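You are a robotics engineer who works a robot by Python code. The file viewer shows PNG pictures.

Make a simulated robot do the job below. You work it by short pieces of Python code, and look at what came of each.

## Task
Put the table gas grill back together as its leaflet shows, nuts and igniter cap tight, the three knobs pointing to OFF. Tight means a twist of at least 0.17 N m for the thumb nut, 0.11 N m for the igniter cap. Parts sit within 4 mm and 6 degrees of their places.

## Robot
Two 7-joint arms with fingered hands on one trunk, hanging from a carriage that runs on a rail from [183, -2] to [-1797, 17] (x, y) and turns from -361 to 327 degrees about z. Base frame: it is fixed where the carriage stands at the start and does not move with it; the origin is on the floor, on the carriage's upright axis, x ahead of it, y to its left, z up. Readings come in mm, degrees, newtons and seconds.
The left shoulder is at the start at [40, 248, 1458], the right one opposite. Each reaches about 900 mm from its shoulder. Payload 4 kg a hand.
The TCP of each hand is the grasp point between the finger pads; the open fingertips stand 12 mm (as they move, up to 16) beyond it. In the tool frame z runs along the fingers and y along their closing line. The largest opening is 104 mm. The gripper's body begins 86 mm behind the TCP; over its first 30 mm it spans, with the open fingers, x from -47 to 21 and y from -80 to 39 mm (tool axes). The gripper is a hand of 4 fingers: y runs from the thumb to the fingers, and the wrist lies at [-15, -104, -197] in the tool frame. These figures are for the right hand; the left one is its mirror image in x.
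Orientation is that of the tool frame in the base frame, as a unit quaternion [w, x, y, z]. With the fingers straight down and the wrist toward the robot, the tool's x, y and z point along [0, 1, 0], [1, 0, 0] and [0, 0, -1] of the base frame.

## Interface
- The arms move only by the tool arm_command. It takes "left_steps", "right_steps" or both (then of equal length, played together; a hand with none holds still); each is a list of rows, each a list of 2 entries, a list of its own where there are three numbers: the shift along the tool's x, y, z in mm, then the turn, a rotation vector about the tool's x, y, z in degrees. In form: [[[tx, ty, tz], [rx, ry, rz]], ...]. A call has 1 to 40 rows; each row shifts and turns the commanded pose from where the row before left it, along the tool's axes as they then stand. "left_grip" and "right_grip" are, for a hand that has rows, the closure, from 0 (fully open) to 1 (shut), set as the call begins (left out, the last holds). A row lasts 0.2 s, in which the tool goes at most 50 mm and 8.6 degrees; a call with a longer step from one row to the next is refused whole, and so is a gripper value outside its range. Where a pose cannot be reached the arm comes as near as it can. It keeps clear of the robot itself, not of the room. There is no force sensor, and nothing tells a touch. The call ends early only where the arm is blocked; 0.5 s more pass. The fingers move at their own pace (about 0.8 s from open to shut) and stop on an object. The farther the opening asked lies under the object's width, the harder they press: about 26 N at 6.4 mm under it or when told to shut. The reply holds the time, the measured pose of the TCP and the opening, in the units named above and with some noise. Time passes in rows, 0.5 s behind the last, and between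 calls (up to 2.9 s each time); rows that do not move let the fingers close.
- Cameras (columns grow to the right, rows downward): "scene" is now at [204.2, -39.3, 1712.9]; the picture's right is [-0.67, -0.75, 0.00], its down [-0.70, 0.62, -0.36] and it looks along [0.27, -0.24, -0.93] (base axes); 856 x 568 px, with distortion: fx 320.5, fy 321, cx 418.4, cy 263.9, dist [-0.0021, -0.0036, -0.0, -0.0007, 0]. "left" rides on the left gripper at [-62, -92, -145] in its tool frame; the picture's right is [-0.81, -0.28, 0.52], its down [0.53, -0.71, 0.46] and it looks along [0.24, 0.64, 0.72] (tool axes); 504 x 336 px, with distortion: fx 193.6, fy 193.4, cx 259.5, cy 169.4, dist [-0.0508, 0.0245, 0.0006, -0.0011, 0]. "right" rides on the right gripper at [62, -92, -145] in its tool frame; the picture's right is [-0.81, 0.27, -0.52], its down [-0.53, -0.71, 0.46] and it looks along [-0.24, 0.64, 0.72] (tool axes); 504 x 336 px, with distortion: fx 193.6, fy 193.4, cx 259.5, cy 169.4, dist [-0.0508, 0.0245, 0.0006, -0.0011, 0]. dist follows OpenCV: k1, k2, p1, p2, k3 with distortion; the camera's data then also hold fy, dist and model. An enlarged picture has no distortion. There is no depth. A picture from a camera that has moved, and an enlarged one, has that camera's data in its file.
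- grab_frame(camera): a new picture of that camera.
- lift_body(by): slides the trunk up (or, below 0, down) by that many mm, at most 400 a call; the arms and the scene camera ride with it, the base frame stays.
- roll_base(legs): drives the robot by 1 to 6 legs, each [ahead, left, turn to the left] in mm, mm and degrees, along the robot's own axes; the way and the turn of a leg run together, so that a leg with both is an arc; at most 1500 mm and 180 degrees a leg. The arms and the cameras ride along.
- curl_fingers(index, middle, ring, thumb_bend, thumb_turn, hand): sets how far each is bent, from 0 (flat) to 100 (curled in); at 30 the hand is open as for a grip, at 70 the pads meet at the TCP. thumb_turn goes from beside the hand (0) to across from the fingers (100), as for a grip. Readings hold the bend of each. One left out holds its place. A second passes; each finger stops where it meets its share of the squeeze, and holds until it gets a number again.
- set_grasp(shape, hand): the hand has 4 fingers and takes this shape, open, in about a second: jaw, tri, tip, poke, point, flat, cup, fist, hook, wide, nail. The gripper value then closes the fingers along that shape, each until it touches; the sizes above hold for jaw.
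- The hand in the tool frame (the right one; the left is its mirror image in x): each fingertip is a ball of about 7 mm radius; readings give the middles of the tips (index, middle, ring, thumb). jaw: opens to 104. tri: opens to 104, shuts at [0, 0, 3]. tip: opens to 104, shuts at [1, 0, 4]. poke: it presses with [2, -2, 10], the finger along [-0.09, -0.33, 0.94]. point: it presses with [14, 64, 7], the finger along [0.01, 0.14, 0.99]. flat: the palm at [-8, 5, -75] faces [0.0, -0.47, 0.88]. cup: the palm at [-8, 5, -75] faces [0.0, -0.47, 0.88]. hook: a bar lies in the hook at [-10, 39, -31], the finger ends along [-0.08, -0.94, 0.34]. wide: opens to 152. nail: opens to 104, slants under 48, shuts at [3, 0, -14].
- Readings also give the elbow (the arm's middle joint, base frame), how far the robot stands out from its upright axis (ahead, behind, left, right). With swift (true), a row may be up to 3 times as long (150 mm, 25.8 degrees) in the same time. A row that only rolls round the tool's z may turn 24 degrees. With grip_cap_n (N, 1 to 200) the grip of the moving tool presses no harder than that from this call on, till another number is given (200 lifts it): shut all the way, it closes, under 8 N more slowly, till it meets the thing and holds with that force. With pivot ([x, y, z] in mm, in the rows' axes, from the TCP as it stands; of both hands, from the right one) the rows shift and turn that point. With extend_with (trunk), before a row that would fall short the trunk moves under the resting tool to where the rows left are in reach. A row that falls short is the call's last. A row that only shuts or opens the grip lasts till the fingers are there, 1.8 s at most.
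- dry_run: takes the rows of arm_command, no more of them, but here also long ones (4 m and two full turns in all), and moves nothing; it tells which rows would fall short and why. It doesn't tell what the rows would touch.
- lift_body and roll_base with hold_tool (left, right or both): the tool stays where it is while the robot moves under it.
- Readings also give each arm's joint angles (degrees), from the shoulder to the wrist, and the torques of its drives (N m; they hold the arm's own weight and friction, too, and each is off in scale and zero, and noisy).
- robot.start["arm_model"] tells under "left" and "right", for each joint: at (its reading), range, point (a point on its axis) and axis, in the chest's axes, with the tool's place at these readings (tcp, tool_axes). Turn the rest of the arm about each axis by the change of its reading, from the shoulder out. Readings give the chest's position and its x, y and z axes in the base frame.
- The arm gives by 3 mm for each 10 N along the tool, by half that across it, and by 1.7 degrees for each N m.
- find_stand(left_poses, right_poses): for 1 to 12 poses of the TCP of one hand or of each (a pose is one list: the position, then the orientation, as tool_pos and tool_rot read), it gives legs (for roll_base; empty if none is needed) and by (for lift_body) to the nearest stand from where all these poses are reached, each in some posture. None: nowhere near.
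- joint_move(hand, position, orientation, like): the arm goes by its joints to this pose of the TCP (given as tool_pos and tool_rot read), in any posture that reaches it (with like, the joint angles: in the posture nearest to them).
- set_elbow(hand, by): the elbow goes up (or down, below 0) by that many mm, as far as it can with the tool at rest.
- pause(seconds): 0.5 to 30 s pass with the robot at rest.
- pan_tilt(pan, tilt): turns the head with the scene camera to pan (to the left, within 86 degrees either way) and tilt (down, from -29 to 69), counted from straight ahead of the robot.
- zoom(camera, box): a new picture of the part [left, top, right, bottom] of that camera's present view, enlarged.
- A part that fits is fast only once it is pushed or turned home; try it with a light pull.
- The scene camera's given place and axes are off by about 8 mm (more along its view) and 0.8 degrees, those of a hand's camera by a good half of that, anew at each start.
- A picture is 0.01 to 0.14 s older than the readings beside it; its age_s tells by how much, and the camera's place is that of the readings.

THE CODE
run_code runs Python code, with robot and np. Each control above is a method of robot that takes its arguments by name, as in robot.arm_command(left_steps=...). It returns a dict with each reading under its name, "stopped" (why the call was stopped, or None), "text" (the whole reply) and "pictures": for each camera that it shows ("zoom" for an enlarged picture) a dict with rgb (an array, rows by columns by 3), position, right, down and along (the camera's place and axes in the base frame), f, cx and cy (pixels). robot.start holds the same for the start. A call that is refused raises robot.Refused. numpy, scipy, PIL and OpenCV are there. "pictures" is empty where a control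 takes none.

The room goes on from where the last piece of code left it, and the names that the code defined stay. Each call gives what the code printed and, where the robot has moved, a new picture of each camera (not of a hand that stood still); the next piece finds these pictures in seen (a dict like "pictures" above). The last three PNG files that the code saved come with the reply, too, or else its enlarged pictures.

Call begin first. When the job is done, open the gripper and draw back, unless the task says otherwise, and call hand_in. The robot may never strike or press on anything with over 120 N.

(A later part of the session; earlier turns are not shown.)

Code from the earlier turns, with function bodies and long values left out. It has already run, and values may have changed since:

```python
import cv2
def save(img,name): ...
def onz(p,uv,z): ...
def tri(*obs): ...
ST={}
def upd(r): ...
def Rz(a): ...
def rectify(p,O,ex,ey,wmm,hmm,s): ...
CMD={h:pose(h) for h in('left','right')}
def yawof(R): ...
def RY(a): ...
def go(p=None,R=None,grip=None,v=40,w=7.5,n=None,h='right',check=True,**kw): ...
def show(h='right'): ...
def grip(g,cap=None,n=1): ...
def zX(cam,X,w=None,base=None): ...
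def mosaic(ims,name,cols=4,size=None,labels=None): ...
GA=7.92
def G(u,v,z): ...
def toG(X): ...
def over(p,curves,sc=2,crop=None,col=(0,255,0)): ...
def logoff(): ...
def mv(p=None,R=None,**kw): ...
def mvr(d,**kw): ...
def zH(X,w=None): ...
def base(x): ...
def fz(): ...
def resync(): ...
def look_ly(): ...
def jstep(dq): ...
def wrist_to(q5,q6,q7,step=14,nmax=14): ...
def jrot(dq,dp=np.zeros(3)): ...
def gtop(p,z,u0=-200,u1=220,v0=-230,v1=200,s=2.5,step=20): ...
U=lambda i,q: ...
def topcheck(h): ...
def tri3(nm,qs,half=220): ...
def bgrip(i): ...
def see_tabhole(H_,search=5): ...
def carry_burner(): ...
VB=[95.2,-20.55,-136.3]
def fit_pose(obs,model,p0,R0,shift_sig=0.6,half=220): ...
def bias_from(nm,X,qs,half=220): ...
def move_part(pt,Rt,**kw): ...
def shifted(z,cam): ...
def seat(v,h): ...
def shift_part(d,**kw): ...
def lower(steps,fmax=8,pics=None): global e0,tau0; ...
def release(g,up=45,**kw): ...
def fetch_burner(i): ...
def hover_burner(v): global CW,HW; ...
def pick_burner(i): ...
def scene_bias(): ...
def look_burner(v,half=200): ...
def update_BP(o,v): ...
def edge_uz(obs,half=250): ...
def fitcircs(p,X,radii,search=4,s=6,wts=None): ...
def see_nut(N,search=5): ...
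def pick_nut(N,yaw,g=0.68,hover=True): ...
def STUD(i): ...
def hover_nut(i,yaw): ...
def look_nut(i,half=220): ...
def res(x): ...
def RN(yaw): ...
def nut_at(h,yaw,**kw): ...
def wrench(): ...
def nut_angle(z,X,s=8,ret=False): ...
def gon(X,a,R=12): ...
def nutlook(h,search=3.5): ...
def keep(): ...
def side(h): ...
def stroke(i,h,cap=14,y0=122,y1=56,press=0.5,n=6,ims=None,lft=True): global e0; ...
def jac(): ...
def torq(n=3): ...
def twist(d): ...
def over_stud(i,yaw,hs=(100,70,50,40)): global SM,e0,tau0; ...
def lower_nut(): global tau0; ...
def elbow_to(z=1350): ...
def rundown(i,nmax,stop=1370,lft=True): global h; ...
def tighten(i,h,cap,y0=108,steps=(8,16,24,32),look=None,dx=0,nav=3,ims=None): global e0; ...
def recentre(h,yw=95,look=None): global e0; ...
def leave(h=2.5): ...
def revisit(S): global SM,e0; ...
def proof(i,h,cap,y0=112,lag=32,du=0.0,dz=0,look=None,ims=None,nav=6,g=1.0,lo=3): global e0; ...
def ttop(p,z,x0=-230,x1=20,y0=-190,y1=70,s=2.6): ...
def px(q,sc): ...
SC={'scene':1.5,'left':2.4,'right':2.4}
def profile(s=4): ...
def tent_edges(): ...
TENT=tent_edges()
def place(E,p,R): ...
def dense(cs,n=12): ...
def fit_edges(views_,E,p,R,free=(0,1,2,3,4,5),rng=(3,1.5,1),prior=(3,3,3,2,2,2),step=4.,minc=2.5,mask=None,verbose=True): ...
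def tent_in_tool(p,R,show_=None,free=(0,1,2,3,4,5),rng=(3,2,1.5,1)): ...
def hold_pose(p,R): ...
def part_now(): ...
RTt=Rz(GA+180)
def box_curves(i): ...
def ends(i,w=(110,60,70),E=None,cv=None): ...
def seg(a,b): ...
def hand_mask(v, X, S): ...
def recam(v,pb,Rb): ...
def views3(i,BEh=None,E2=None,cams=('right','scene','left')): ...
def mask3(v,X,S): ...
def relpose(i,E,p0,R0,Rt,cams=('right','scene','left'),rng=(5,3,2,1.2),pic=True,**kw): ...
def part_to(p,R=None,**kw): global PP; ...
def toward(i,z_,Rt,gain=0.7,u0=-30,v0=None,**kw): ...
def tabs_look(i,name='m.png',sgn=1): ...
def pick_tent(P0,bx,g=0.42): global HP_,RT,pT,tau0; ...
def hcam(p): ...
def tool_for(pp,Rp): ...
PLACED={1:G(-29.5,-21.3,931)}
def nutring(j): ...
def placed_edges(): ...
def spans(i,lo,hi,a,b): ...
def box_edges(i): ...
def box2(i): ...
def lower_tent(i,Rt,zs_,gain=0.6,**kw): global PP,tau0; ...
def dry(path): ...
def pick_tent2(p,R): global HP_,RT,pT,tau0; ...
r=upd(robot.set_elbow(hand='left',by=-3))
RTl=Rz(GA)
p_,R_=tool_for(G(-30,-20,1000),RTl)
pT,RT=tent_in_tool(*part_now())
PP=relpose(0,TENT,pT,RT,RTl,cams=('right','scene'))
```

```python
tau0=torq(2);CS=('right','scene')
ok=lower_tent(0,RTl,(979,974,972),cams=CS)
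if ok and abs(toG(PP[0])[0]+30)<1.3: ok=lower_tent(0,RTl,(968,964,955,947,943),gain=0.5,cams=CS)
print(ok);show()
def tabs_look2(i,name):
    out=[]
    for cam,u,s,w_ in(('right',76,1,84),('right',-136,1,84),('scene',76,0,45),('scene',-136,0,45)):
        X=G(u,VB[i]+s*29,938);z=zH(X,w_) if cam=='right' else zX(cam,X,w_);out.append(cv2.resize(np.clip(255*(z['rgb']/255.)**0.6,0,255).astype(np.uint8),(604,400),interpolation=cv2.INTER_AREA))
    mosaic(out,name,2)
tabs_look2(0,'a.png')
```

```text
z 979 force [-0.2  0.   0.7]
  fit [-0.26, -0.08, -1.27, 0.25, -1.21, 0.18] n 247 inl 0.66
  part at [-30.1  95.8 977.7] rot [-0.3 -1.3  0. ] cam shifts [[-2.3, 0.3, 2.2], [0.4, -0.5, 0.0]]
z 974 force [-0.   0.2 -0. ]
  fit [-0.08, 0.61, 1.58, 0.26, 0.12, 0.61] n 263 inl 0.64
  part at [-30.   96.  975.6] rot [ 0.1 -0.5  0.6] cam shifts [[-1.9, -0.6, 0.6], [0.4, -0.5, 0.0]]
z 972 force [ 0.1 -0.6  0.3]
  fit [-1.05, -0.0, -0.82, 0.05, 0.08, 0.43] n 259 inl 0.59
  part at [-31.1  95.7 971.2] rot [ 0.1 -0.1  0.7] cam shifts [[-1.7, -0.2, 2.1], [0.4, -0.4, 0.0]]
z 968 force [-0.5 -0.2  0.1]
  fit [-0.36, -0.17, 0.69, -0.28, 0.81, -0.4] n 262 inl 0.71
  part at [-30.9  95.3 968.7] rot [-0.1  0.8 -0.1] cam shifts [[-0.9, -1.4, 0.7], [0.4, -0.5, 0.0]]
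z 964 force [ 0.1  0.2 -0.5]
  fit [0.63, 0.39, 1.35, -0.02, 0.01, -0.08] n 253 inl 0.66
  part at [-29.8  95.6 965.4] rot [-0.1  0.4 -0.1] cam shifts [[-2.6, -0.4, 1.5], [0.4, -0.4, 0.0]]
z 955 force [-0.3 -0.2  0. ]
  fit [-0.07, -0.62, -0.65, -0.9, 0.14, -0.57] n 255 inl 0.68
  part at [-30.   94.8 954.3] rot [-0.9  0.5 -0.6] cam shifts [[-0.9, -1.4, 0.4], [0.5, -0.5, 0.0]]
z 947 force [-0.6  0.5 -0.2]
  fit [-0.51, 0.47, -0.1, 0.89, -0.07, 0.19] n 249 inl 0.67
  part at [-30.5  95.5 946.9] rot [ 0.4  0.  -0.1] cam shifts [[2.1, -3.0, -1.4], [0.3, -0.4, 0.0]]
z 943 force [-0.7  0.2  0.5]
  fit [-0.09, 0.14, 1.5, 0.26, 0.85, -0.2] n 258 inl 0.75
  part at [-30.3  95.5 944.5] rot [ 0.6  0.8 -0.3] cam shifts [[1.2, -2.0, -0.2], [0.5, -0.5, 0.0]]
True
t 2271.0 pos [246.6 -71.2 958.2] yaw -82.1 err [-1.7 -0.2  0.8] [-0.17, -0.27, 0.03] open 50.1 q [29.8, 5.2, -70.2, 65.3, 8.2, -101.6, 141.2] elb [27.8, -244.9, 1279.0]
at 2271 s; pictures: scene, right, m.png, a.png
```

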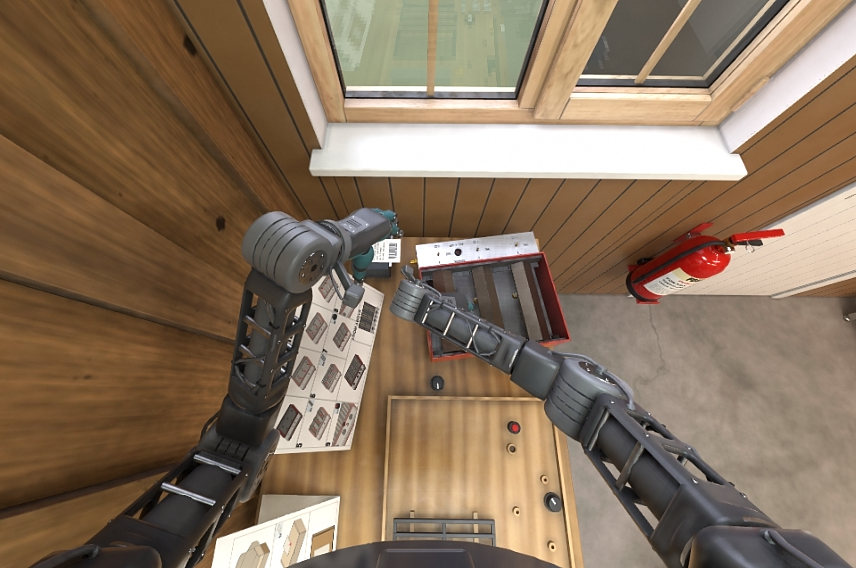

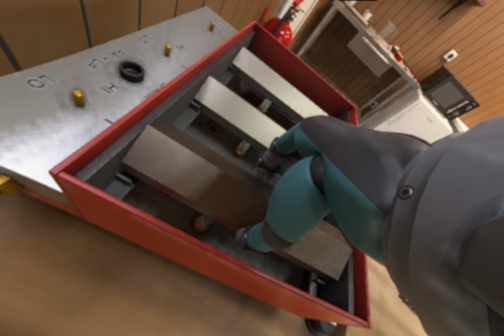

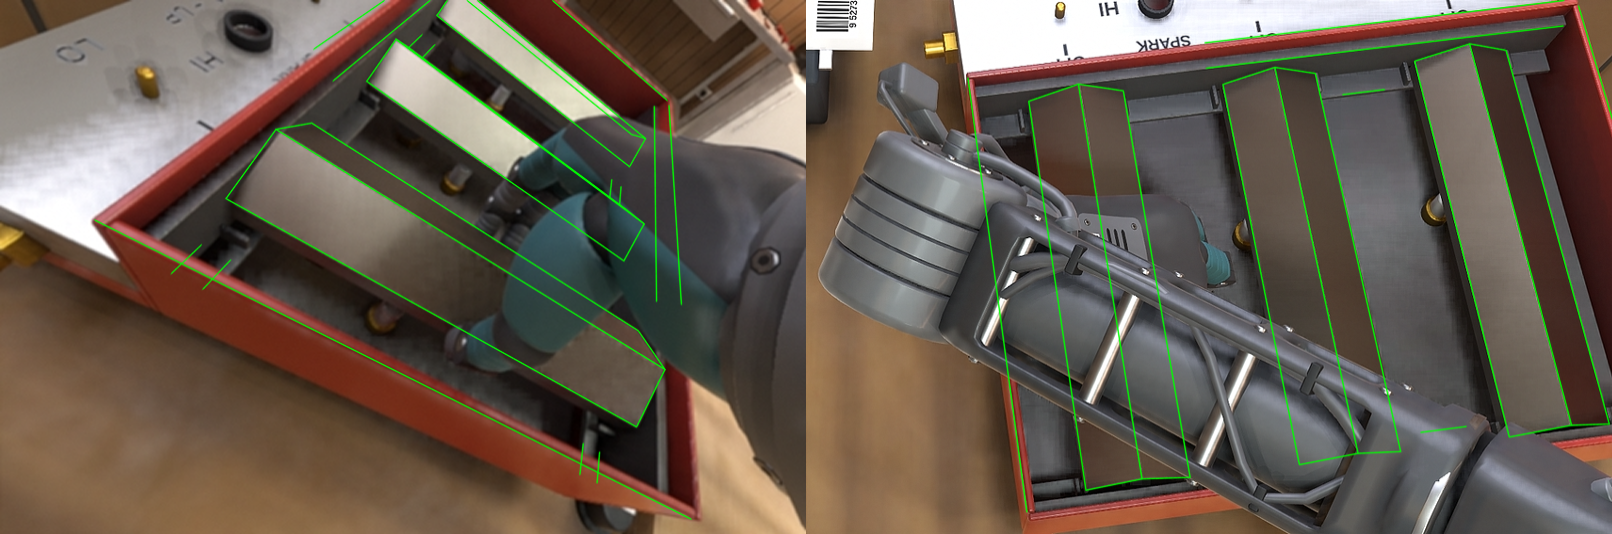

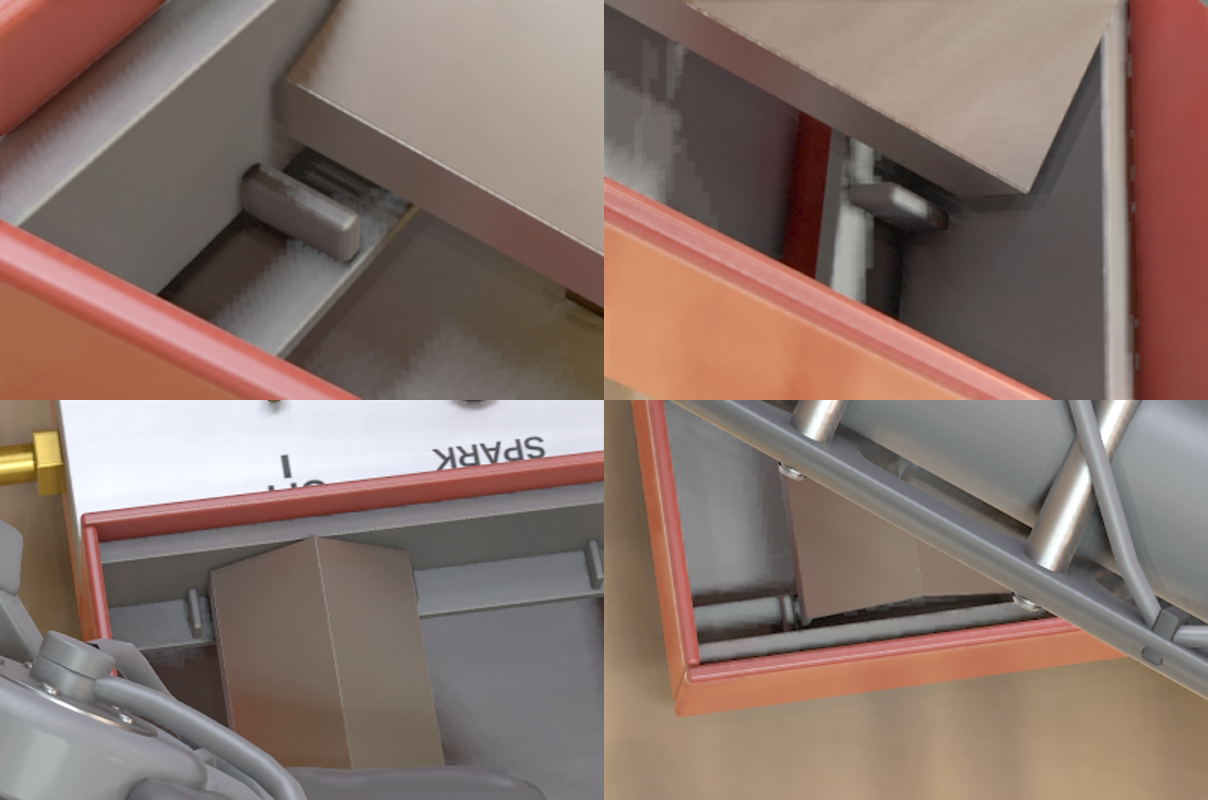

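```python
ok=lower_tent(0,RTl,(941,938,935,932,930),gain=0.4,cams=CS);print(ok)
tabs_look2(0,'a.png')
```

```text
z 941 force [-0.2 -0.3  0.1]
  fit [0.03, 0.02, -1.04, 0.24, -0.15, 0.05] n 251 inl 0.75
  part at [-30.1  95.4 940. ] rot [ 0.6  0.3 -0.1] cam shifts [[-0.3, -2.5, 0.7], [0.5, -0.5, 0.0]]
z 938 force [-0.2  0.2 -0.2]
  fit [-0.29, 0.23, 0.71, -0.11, -0.35, -0.12] n 248 inl 0.73
  part at [-30.3  95.6 938.7] rot [ 0.2 -0.1 -0.2] cam shifts [[1.0, -1.0, 1.5], [0.4, -0.5, 0.0]]
z 935 force [ 0.4 -0.  -1.4]
  fit [-0.6, -0.09, -0.08, 0.33, -0.04, 0.77] n 237 inl 0.66
  part at [-30.8  95.4 934.9] rot [ 0.4 -0.2  0.7] cam shifts [[0.8, -1.0, 1.7], [0.5, -0.6, 0.0]]
z 932 force [ 0.1 -0.3  0.4]
  fit [-0.66, -0.38, -0.33, -0.07, 0.02, 0.34] n 251 inl 0.65
  part at [-31.2  95.  931.7] rot [ 0.2 -0.1  0.7] cam shifts [[1.4, -1.9, 0.2], [0.5, -0.5, 0.0]]
z 930 force [-0.9 -0.3  2.9]
  fit [1.7, -0.36, 0.37, -0.45, -0.44, 0.25] n 252 inl 0.70
  part at [-29.1  94.5 930.4] rot [-0.4 -0.4  0.7] cam shifts [[-0.3, -1.6, -0.5], [0.4, -0.5, 0.0]]
True
at 2274 s; pictures: scene, right, m.png, a.png
```

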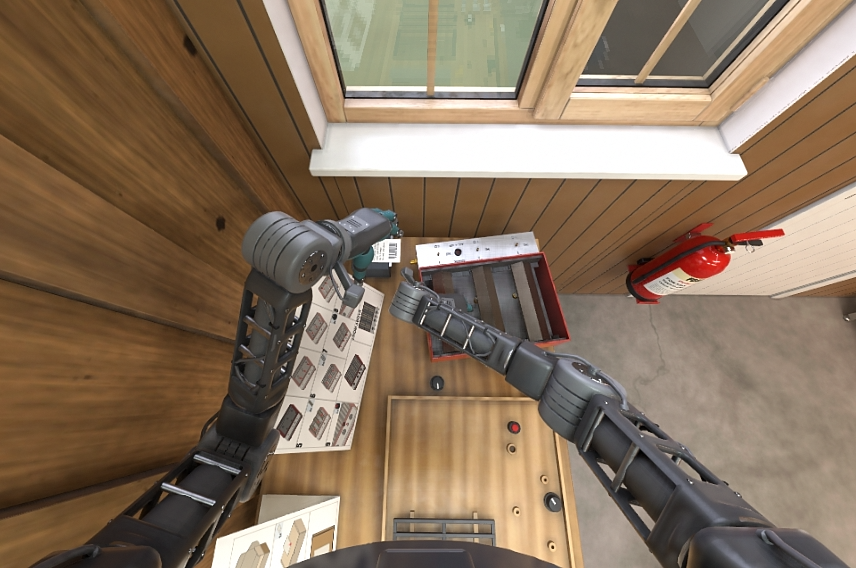

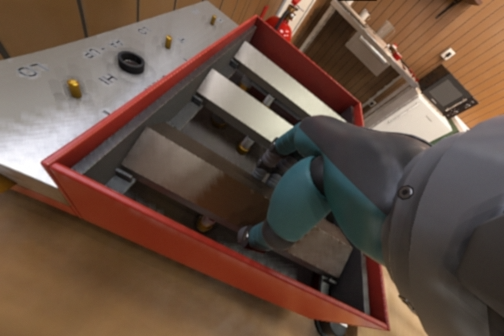

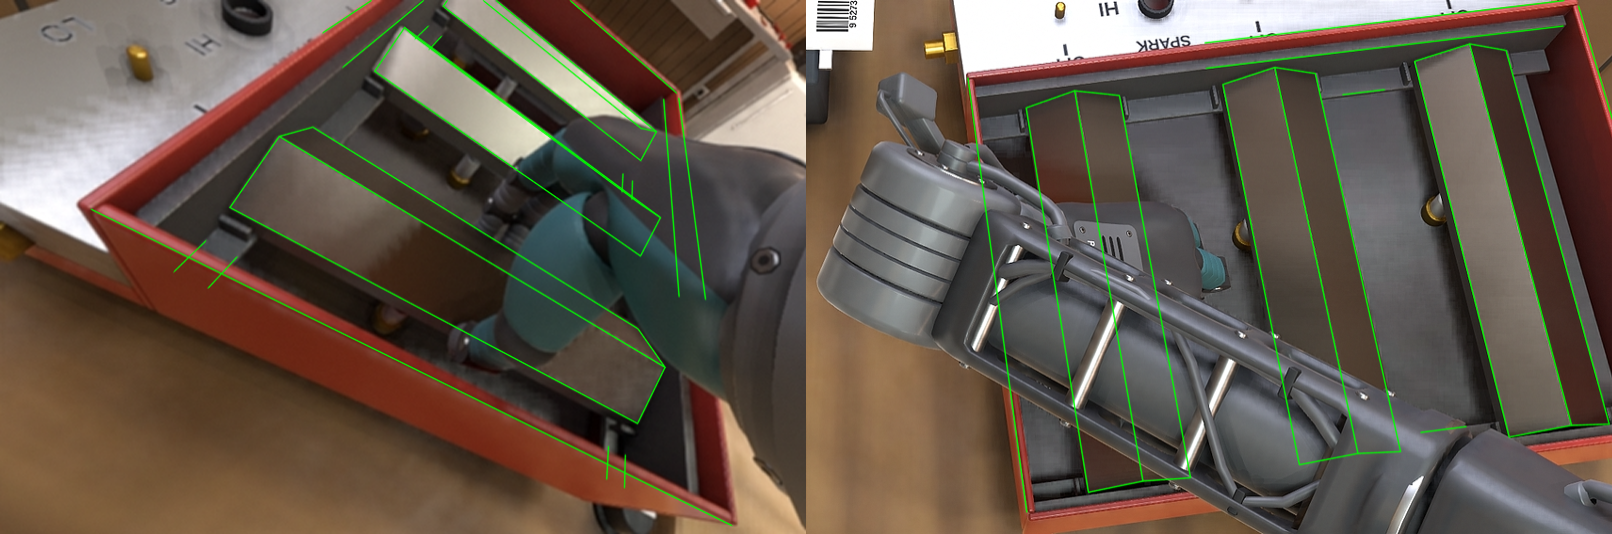

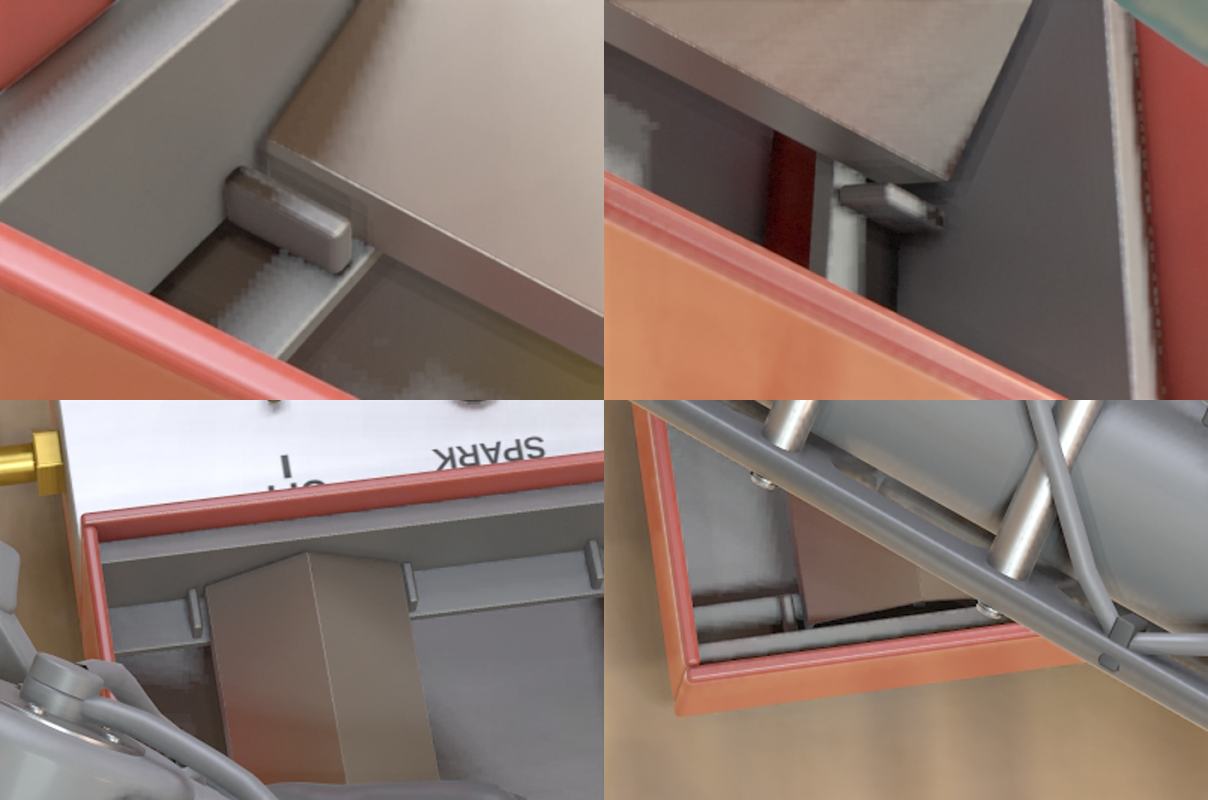

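```python
go(CMD['right'][0]+[0,0,-0.7],v=2);print(fz());grip(0.42,n=3)
go(CMD['right'][0]+[0,0,25],v=8);go(CMD['right'][0]+[0,0,40],v=12);resync()
mv(G(-30,-40,1020),RY(GA-90),v=20);mv(G(-30,-80,1040),RY(0),w=6);mv([120,-330,1080],RY(10))
ims=[]
v=zX('scene',G(-30,-20,940),175);v2=zX('left',G(-30,-20,940),185)
PLACED[0]=G(-30,VB[0],931)
E=[seg([70,a,930],[70,b,930]) for a,b in((-190,-170),(-100,-55),(15,60),(130,150))]+[seg([82.5,-190,969],[82.5,150,969]),seg([94.3,-190,979],[94.3,150,979]),seg([-150,157,979],[90,157,979]),seg([-150,-197.3,979],[90,-197.3,979])]
for j in range(3):
    p,R=fit_edges([v],TENT,PLACED[j],RTt,free=(0,1,5),rng=(3,2,1));print(j,toG(p))
save(over(v,[],1.5),'a.png');save(over(v2,[],2.4),'b.png')
```

```text
[-1.6 -0.6  5.5]
  fit [-0.58, -0.91, 0.0, 0.0, 0.0, 0.11] n 190 inl 0.84
0 [-30.7  94.4 931. ]
  fit [-1.11, -1.25, 0.0, 0.0, 0.0, -0.04] n 192 inl 0.92
1 [-30.8 -22.4 931. ]
  fit [-0.57, -0.55, 0.0, 0.0, 0.0, -0.45] n 193 inl 0.96
2 [ -29.9 -137.2  931.1]
at 2285 s; pictures: scene, right, a.png, b.png
```

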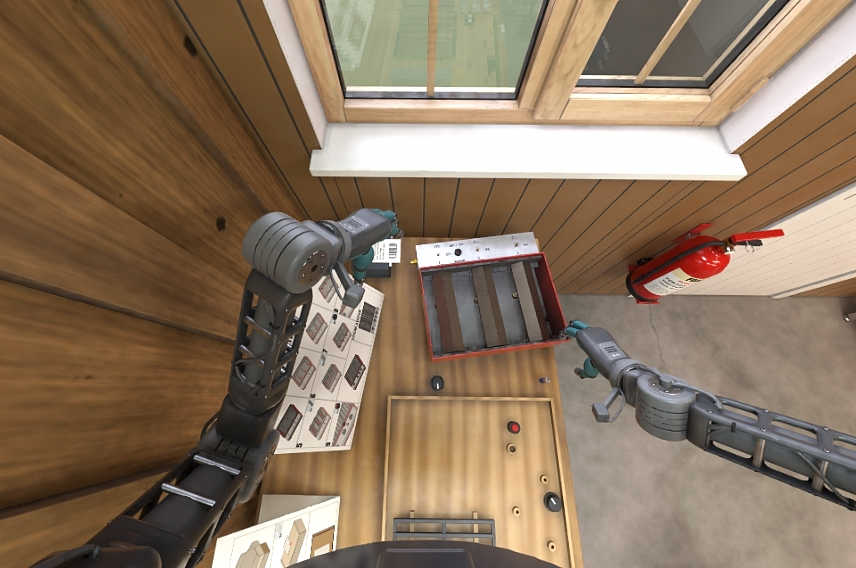

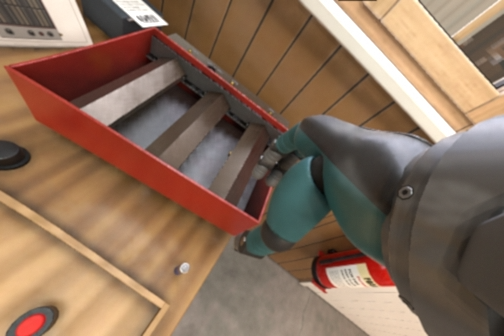

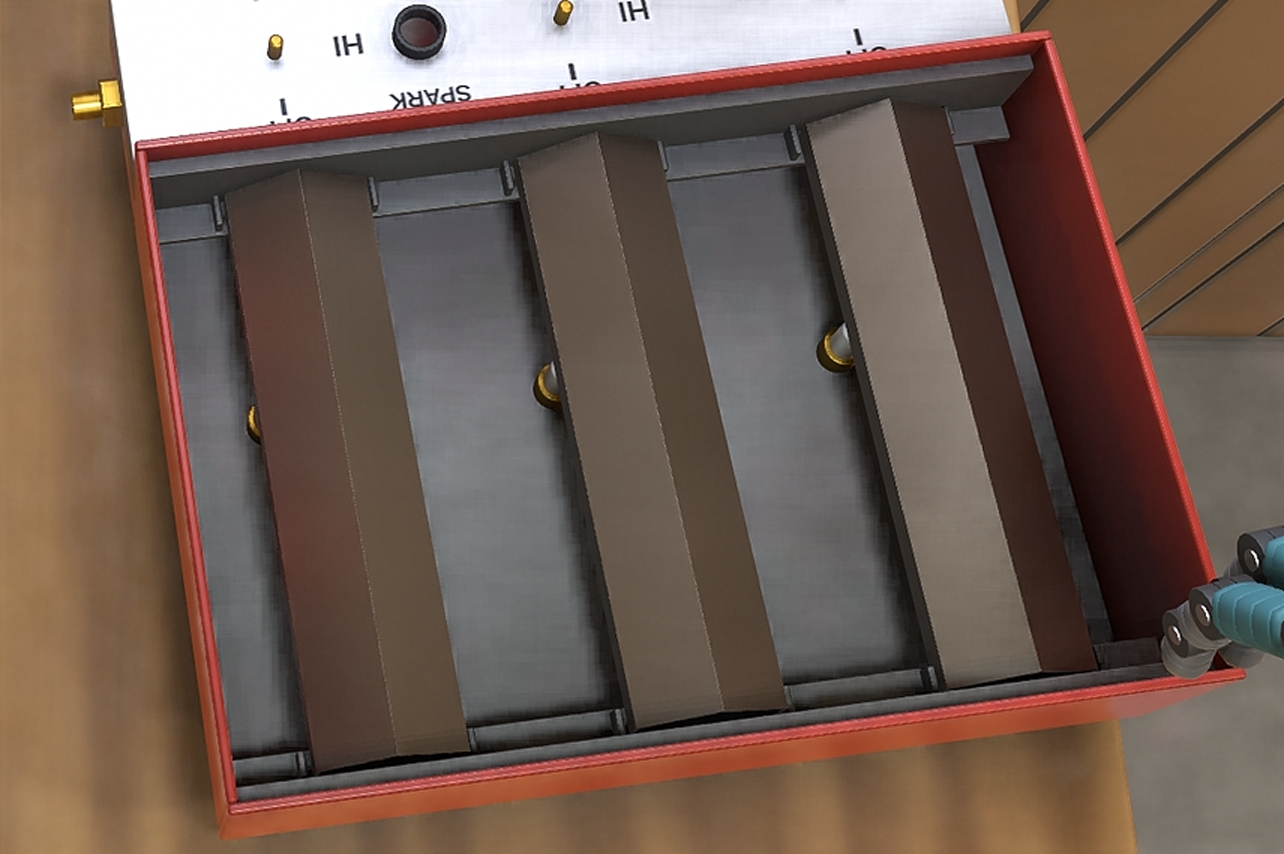

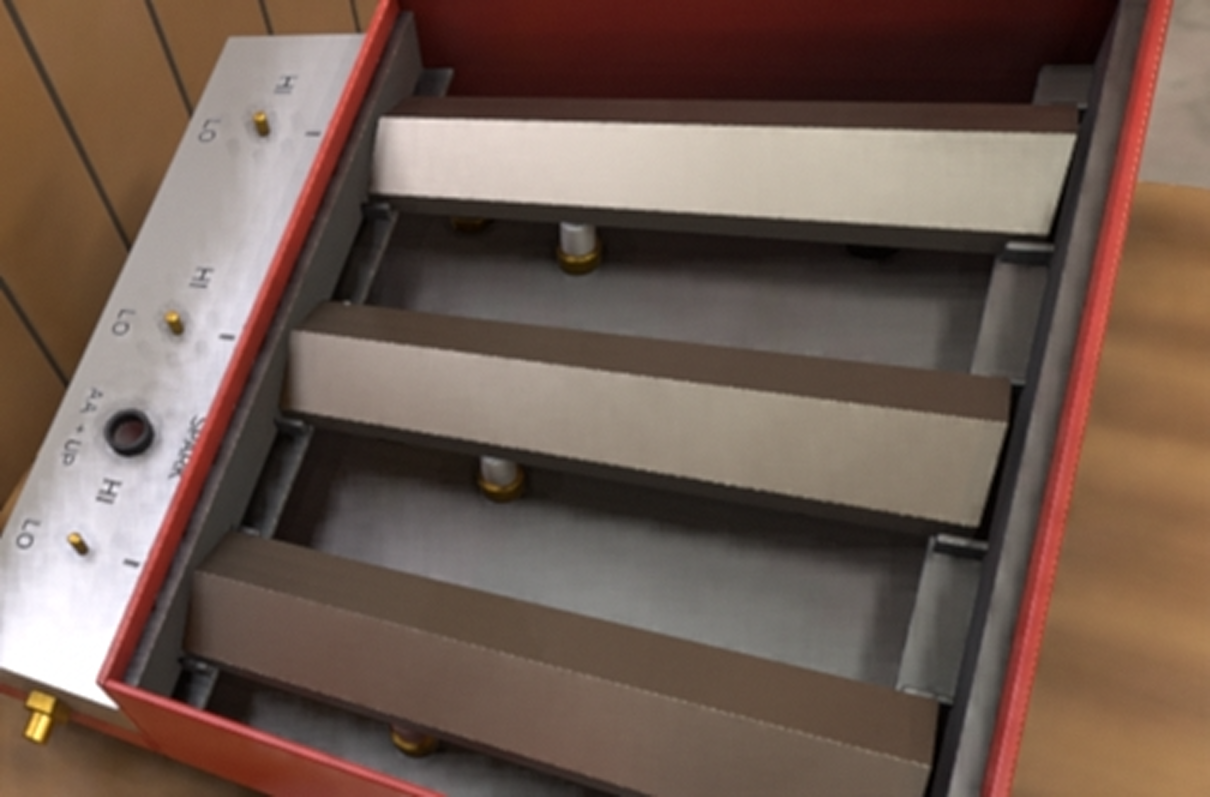

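```python
mv([170,-300,1080],RY(0));elbow_to(1380);resync()
base(-660)
mv([-250,-215,1000],RY(0));mvr([0,0,-5]);mvr([0,0,-5]);show()
Xc=np.array([-295,-55,882.])
VS={'scene':zX('scene',Xc,143),'left':zX('left',Xc,190),'right':zH(Xc,400)}
save(over(VS['scene'],[],1.5),'a.png');save(over(VS['left'],[],2.4),'b.png');save(over(VS['right'],[],2.4),'c.png')
```

```text
elbow [-209.2, -513.0, 1379.3] None
base [-672.8    5.8 1557.1] hd 0.43 [526.0, 104.0, 348.0, 598.0]
t 2294.3 pos [-250.2 -215.6  990.6] yaw 0.1 err [-0.2 -0.6  0.6] [-0.08, -0.08, 0.08] open 59.7 q [-8.0, 34.2, -30.5, 104.6, -1.5, -50.4, 45.7] elb [-644.0, -411.2, 1279.0]
at 2294 s; pictures: scene, right, left, a.png, b.png, c.png
```

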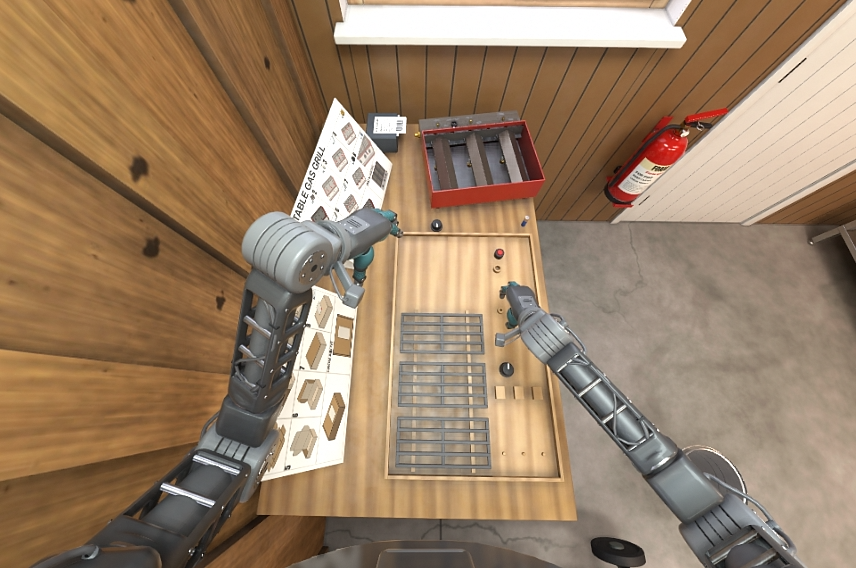

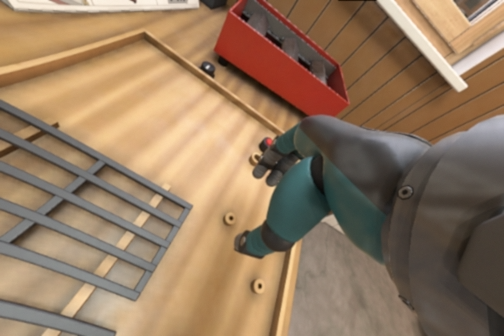

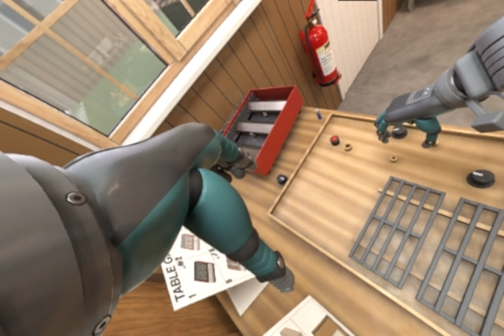

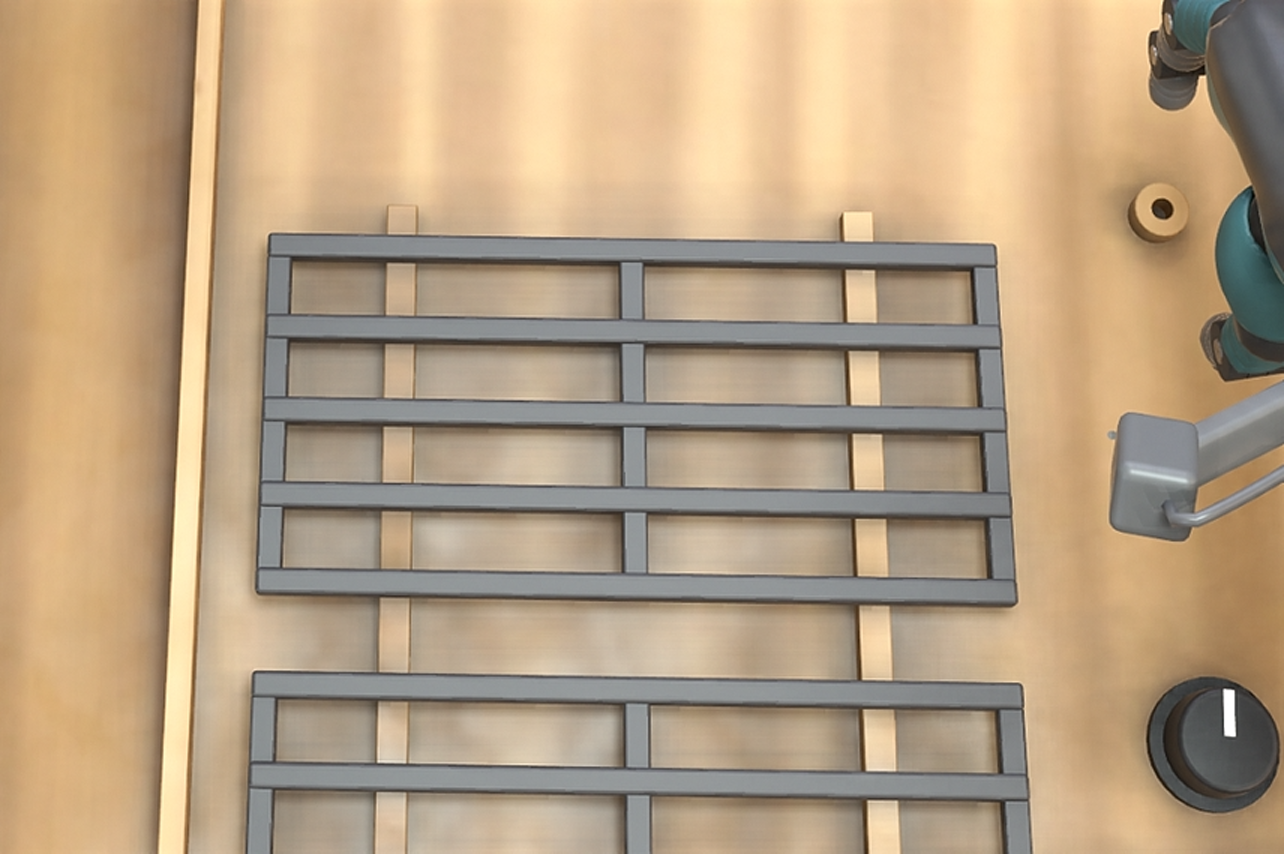

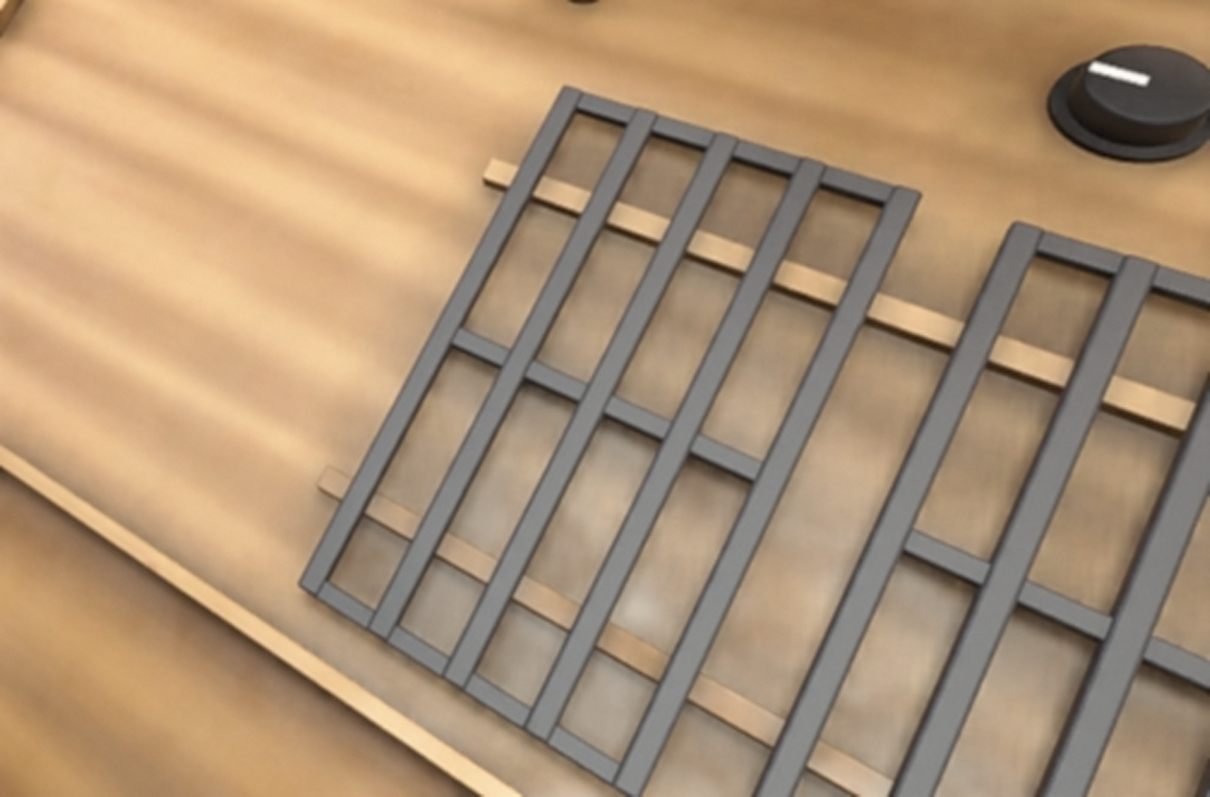

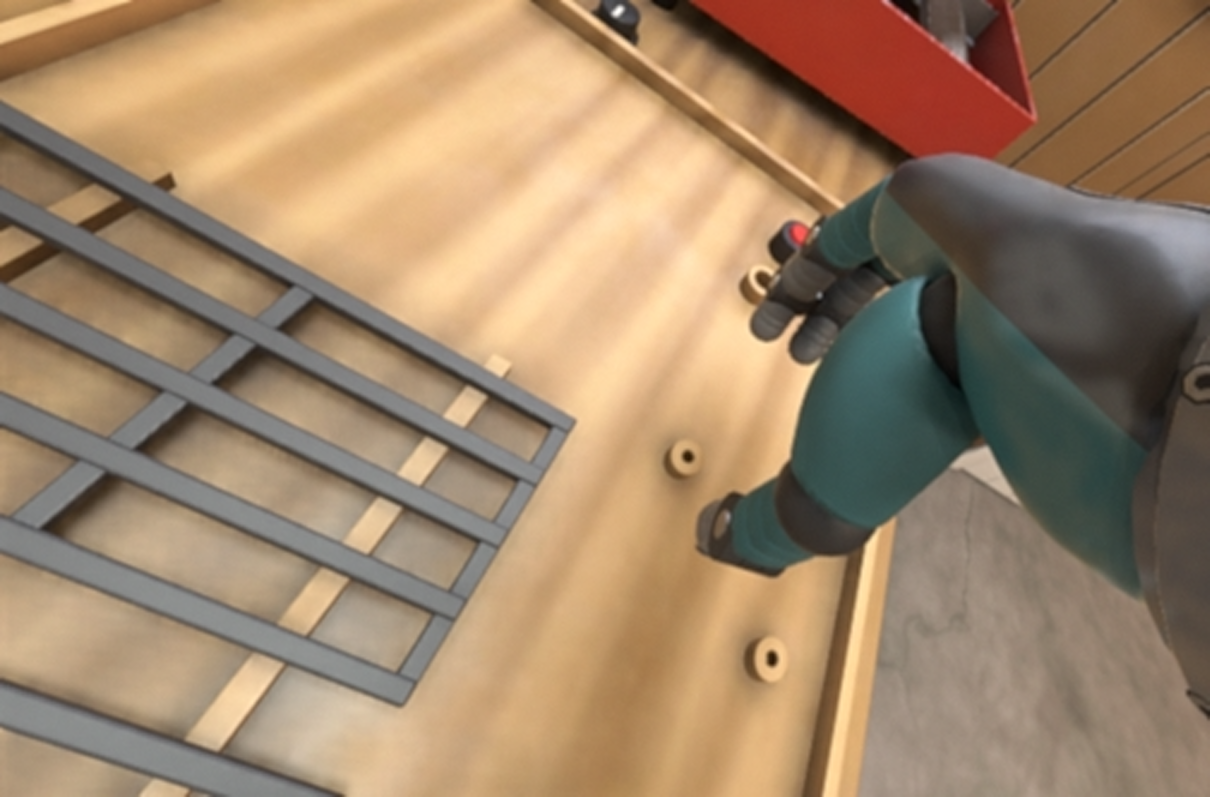

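```python
pts={'fl':dict(scene=(269,234),left=(300,583)),'fr':dict(scene=(996,244),left=(564,86),right=(577,419)),'br':dict(scene=(1017,602),left=(921,193),right=(404,707)),
's_r':dict(scene=(872,213),left=(494,159),right=(512,362)),'s_l':dict(scene=(388,206),left=(318,486),right=(169,174))}
for n,o in pts.items():
    X,r=tri(*[(VS[c],px(q,SC[c])) for c,q in o.items()]);print(n,X,r)
zt=884.5
for q in [(269,234),(256,591),(996,244),(1017,602),(621,300),(644,300),(290,290),(268,290),(975,300),(998,300)]: print(q,onz(VS['scene'],px(q,1.5),zt)[:2])
print([round(onz(VS['scene'],px((520,y),1.5),zt)[0],1) for y in (237,260,317,340,400,424,484,509,571,597,675)])
im=np.ascontiguousarray(rectify(VS['scene'],np.array([-225,80,zt]),np.array([0,-1.,0]),np.array([-1.,0,0]),270,150,5))
save(im,'a.png')
z=zH(np.array([-345,-160,882.]),84);save(over(z,[],2),'b.png')
```

```text
fl [-237.6   64.6  895.7] [0.4 0.4]
fr [-234.7 -172.2  882.2] [0.8 0.8 1.6]
br [-348.  -172.1  880.6] [1.  0.7 0.9]
s_r [-222.7 -133.7  874.2] [1. 1. 2.]
s_l [-217.3   25.3  855.7] [1.9 2.5 3.4]
(269, 234) [-234.6   65.1]
(256, 591) [-347.3   65.8]
(996, 244) [-235.8 -171.1]
(1017, 602) [-348.4 -170.3]
(621, 300) [-255.2  -49.1]
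(644, 300) [-255.1  -56.5]
(290, 290) [-252.9   57.8]
(268, 290) [-253.    64.9]
(975, 300) [-254.2 -163.1]
(998, 300) [-254.1 -170.5]
[np.float64(-234.9), np.float64(-242.4), np.float64(-261.0), np.float64(-268.4), np.float64(-287.6), np.float64(-295.1), np.float64(-313.9), np.float64(-321.6), np.float64(-340.5), np.float64(-348.3), np.float64(-371.6)]
at 2294 s; pictures: a.png, b.png
```

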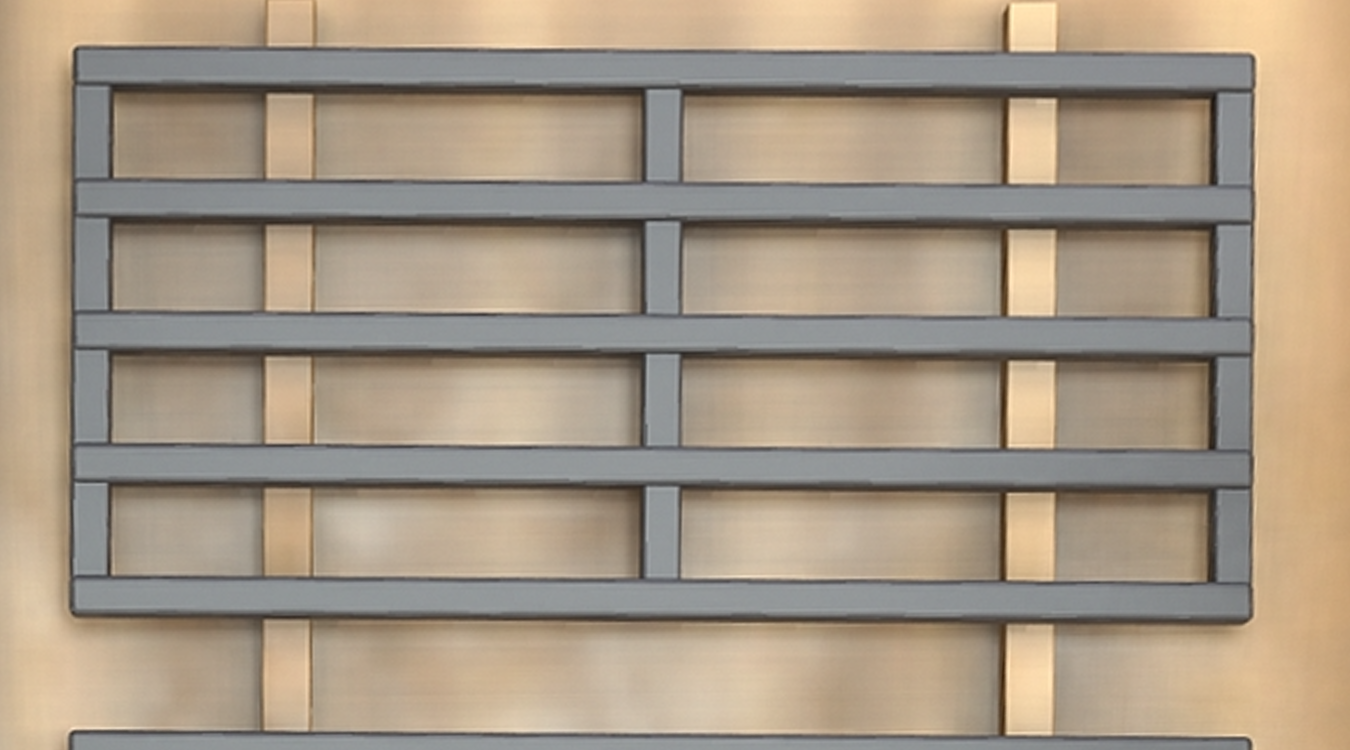

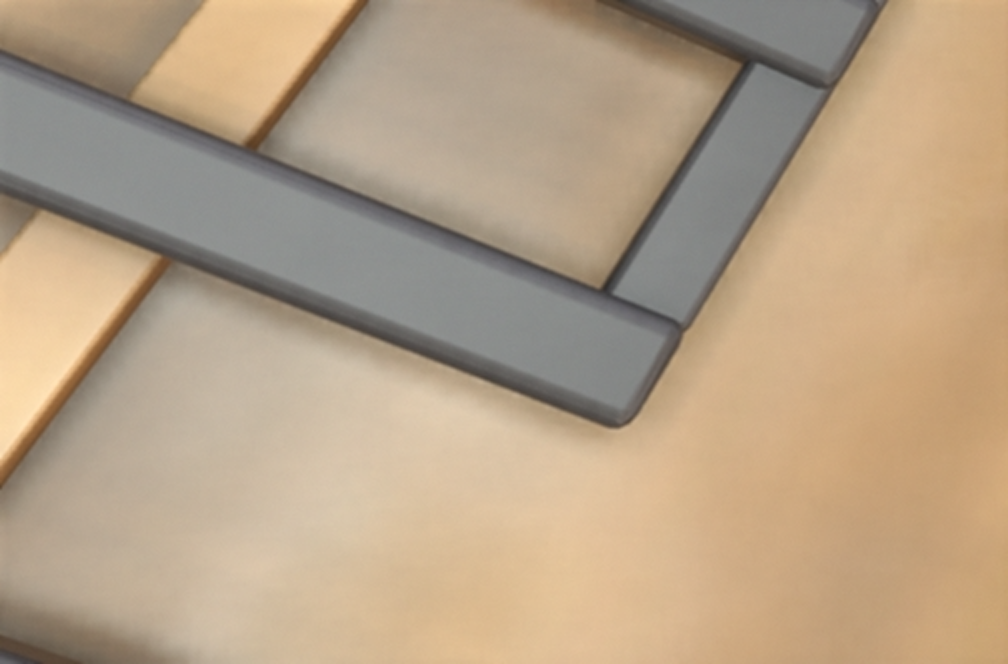

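```python
upd(robot.set_grasp(shape='jaw',hand='right'));grip(0.39,cap=20,n=4);print(ST['right_bend'],ST['right_fingertips'])
r=upd(robot.curl_fingers(middle=100,hand='right'));print(r['text'][:1500])
Ph=np.array([-320,-170,1150.]);d=VS['scene']['position']-Ph;xx=d/np.linalg.norm(d);yy=np.array([1.,0,0]);yy-=xx*(yy@xx);yy/=np.linalg.norm(yy);Rp=np.c_[xx,yy,np.cross(xx,yy)]
mv([-300,-230,1130],RY(0));mv(Ph,Rp);logoff();print(ST['right_bend'],ST['right_fingertips'])
save(cv2.resize(profile(),None,fx=1.5,fy=1.5),'m.png')
```

```text
[45.0, 46.0, 45.0, 46.0, 99.0] [[6.1, 38.5, 3.3], [-11.4, 39.0, 4.0], [-27.3, 40.1, 0.0], [0.0, -40.5, 3.2]]
time: 2299.1
left_tool_pos: [-226.6, 85.2, 1280.5]
left_tool_rot: [0.011, 0.876, 0.482, -0.007]
left_opening: 103.6
left_shape: jaw
left_bend: [30.0, 30.0, 30.0, 30.0, 97.0]
left_fingertips: [[-6.1, 57.9, 2.9], [10.8, 58.4, 4.4], [28.1, 60.0, 1.0], [-0.4, -58.9, 2.1]]
left_joint angles: [11.7, 7.9, -21.0, 128.1, 18.3, -97.5, -0.4]
left_joint torques: [9.0, -1.18, 1.28, 7.48, 0.32, 0.53, 0.02]
left_elbow: [-545.7, 286.3, 1246.7]
right_tool_pos: [-250.2, -215.6, 990.7]
right_tool_rot: [0.001, 0.707, 0.708, 0.0]
right_opening: 63.8
right_shape: fingers
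right_bend: [45.0, 73.0, 45.0, 46.0, 99.0]
right_fingertips: [[6.1, 38.5, 3.3], [-11.1, 5.1, -5.6], [-27.3, 40.1, 0.0], [0.0, -40.5, 3.2]]
right_joint angles: [-8.0, 34.2, -30.5, 104.6, -1.5, -50.4, 45.7]
right_joint torques: [5.94, 4.71, 4.11, 7.73, -0.4, 0.69, 0.12]
right_elbow: [-644.0, -411.2, 1279.0]
trunk travel left (down, up): [-680.0, 83.0]
robot x, y, heading: [-675.3, 8.8, 0.3]
stands out: [526.0, 94.0, 348.0, 499.0]
chest position: [-673.2, 5.8, 1557.1]
chest axes: [[1.0, 0.0075, 0.0], [-0.0075, 1.0, 0.0], [0.0, 0.0, 1.0]]
head pan, tilt: [-0.1, 68.8]
[45.0, 100.0, 45.0, 47.0, 100.0] [[6.1, 38.5, 3.3], [-9.7, -7.2, -56.6], [-27.3, 40.1, 0.0], [0.0, -40.5, 3.2]]
at 2303 s; pictures: scene, right, m.png
```

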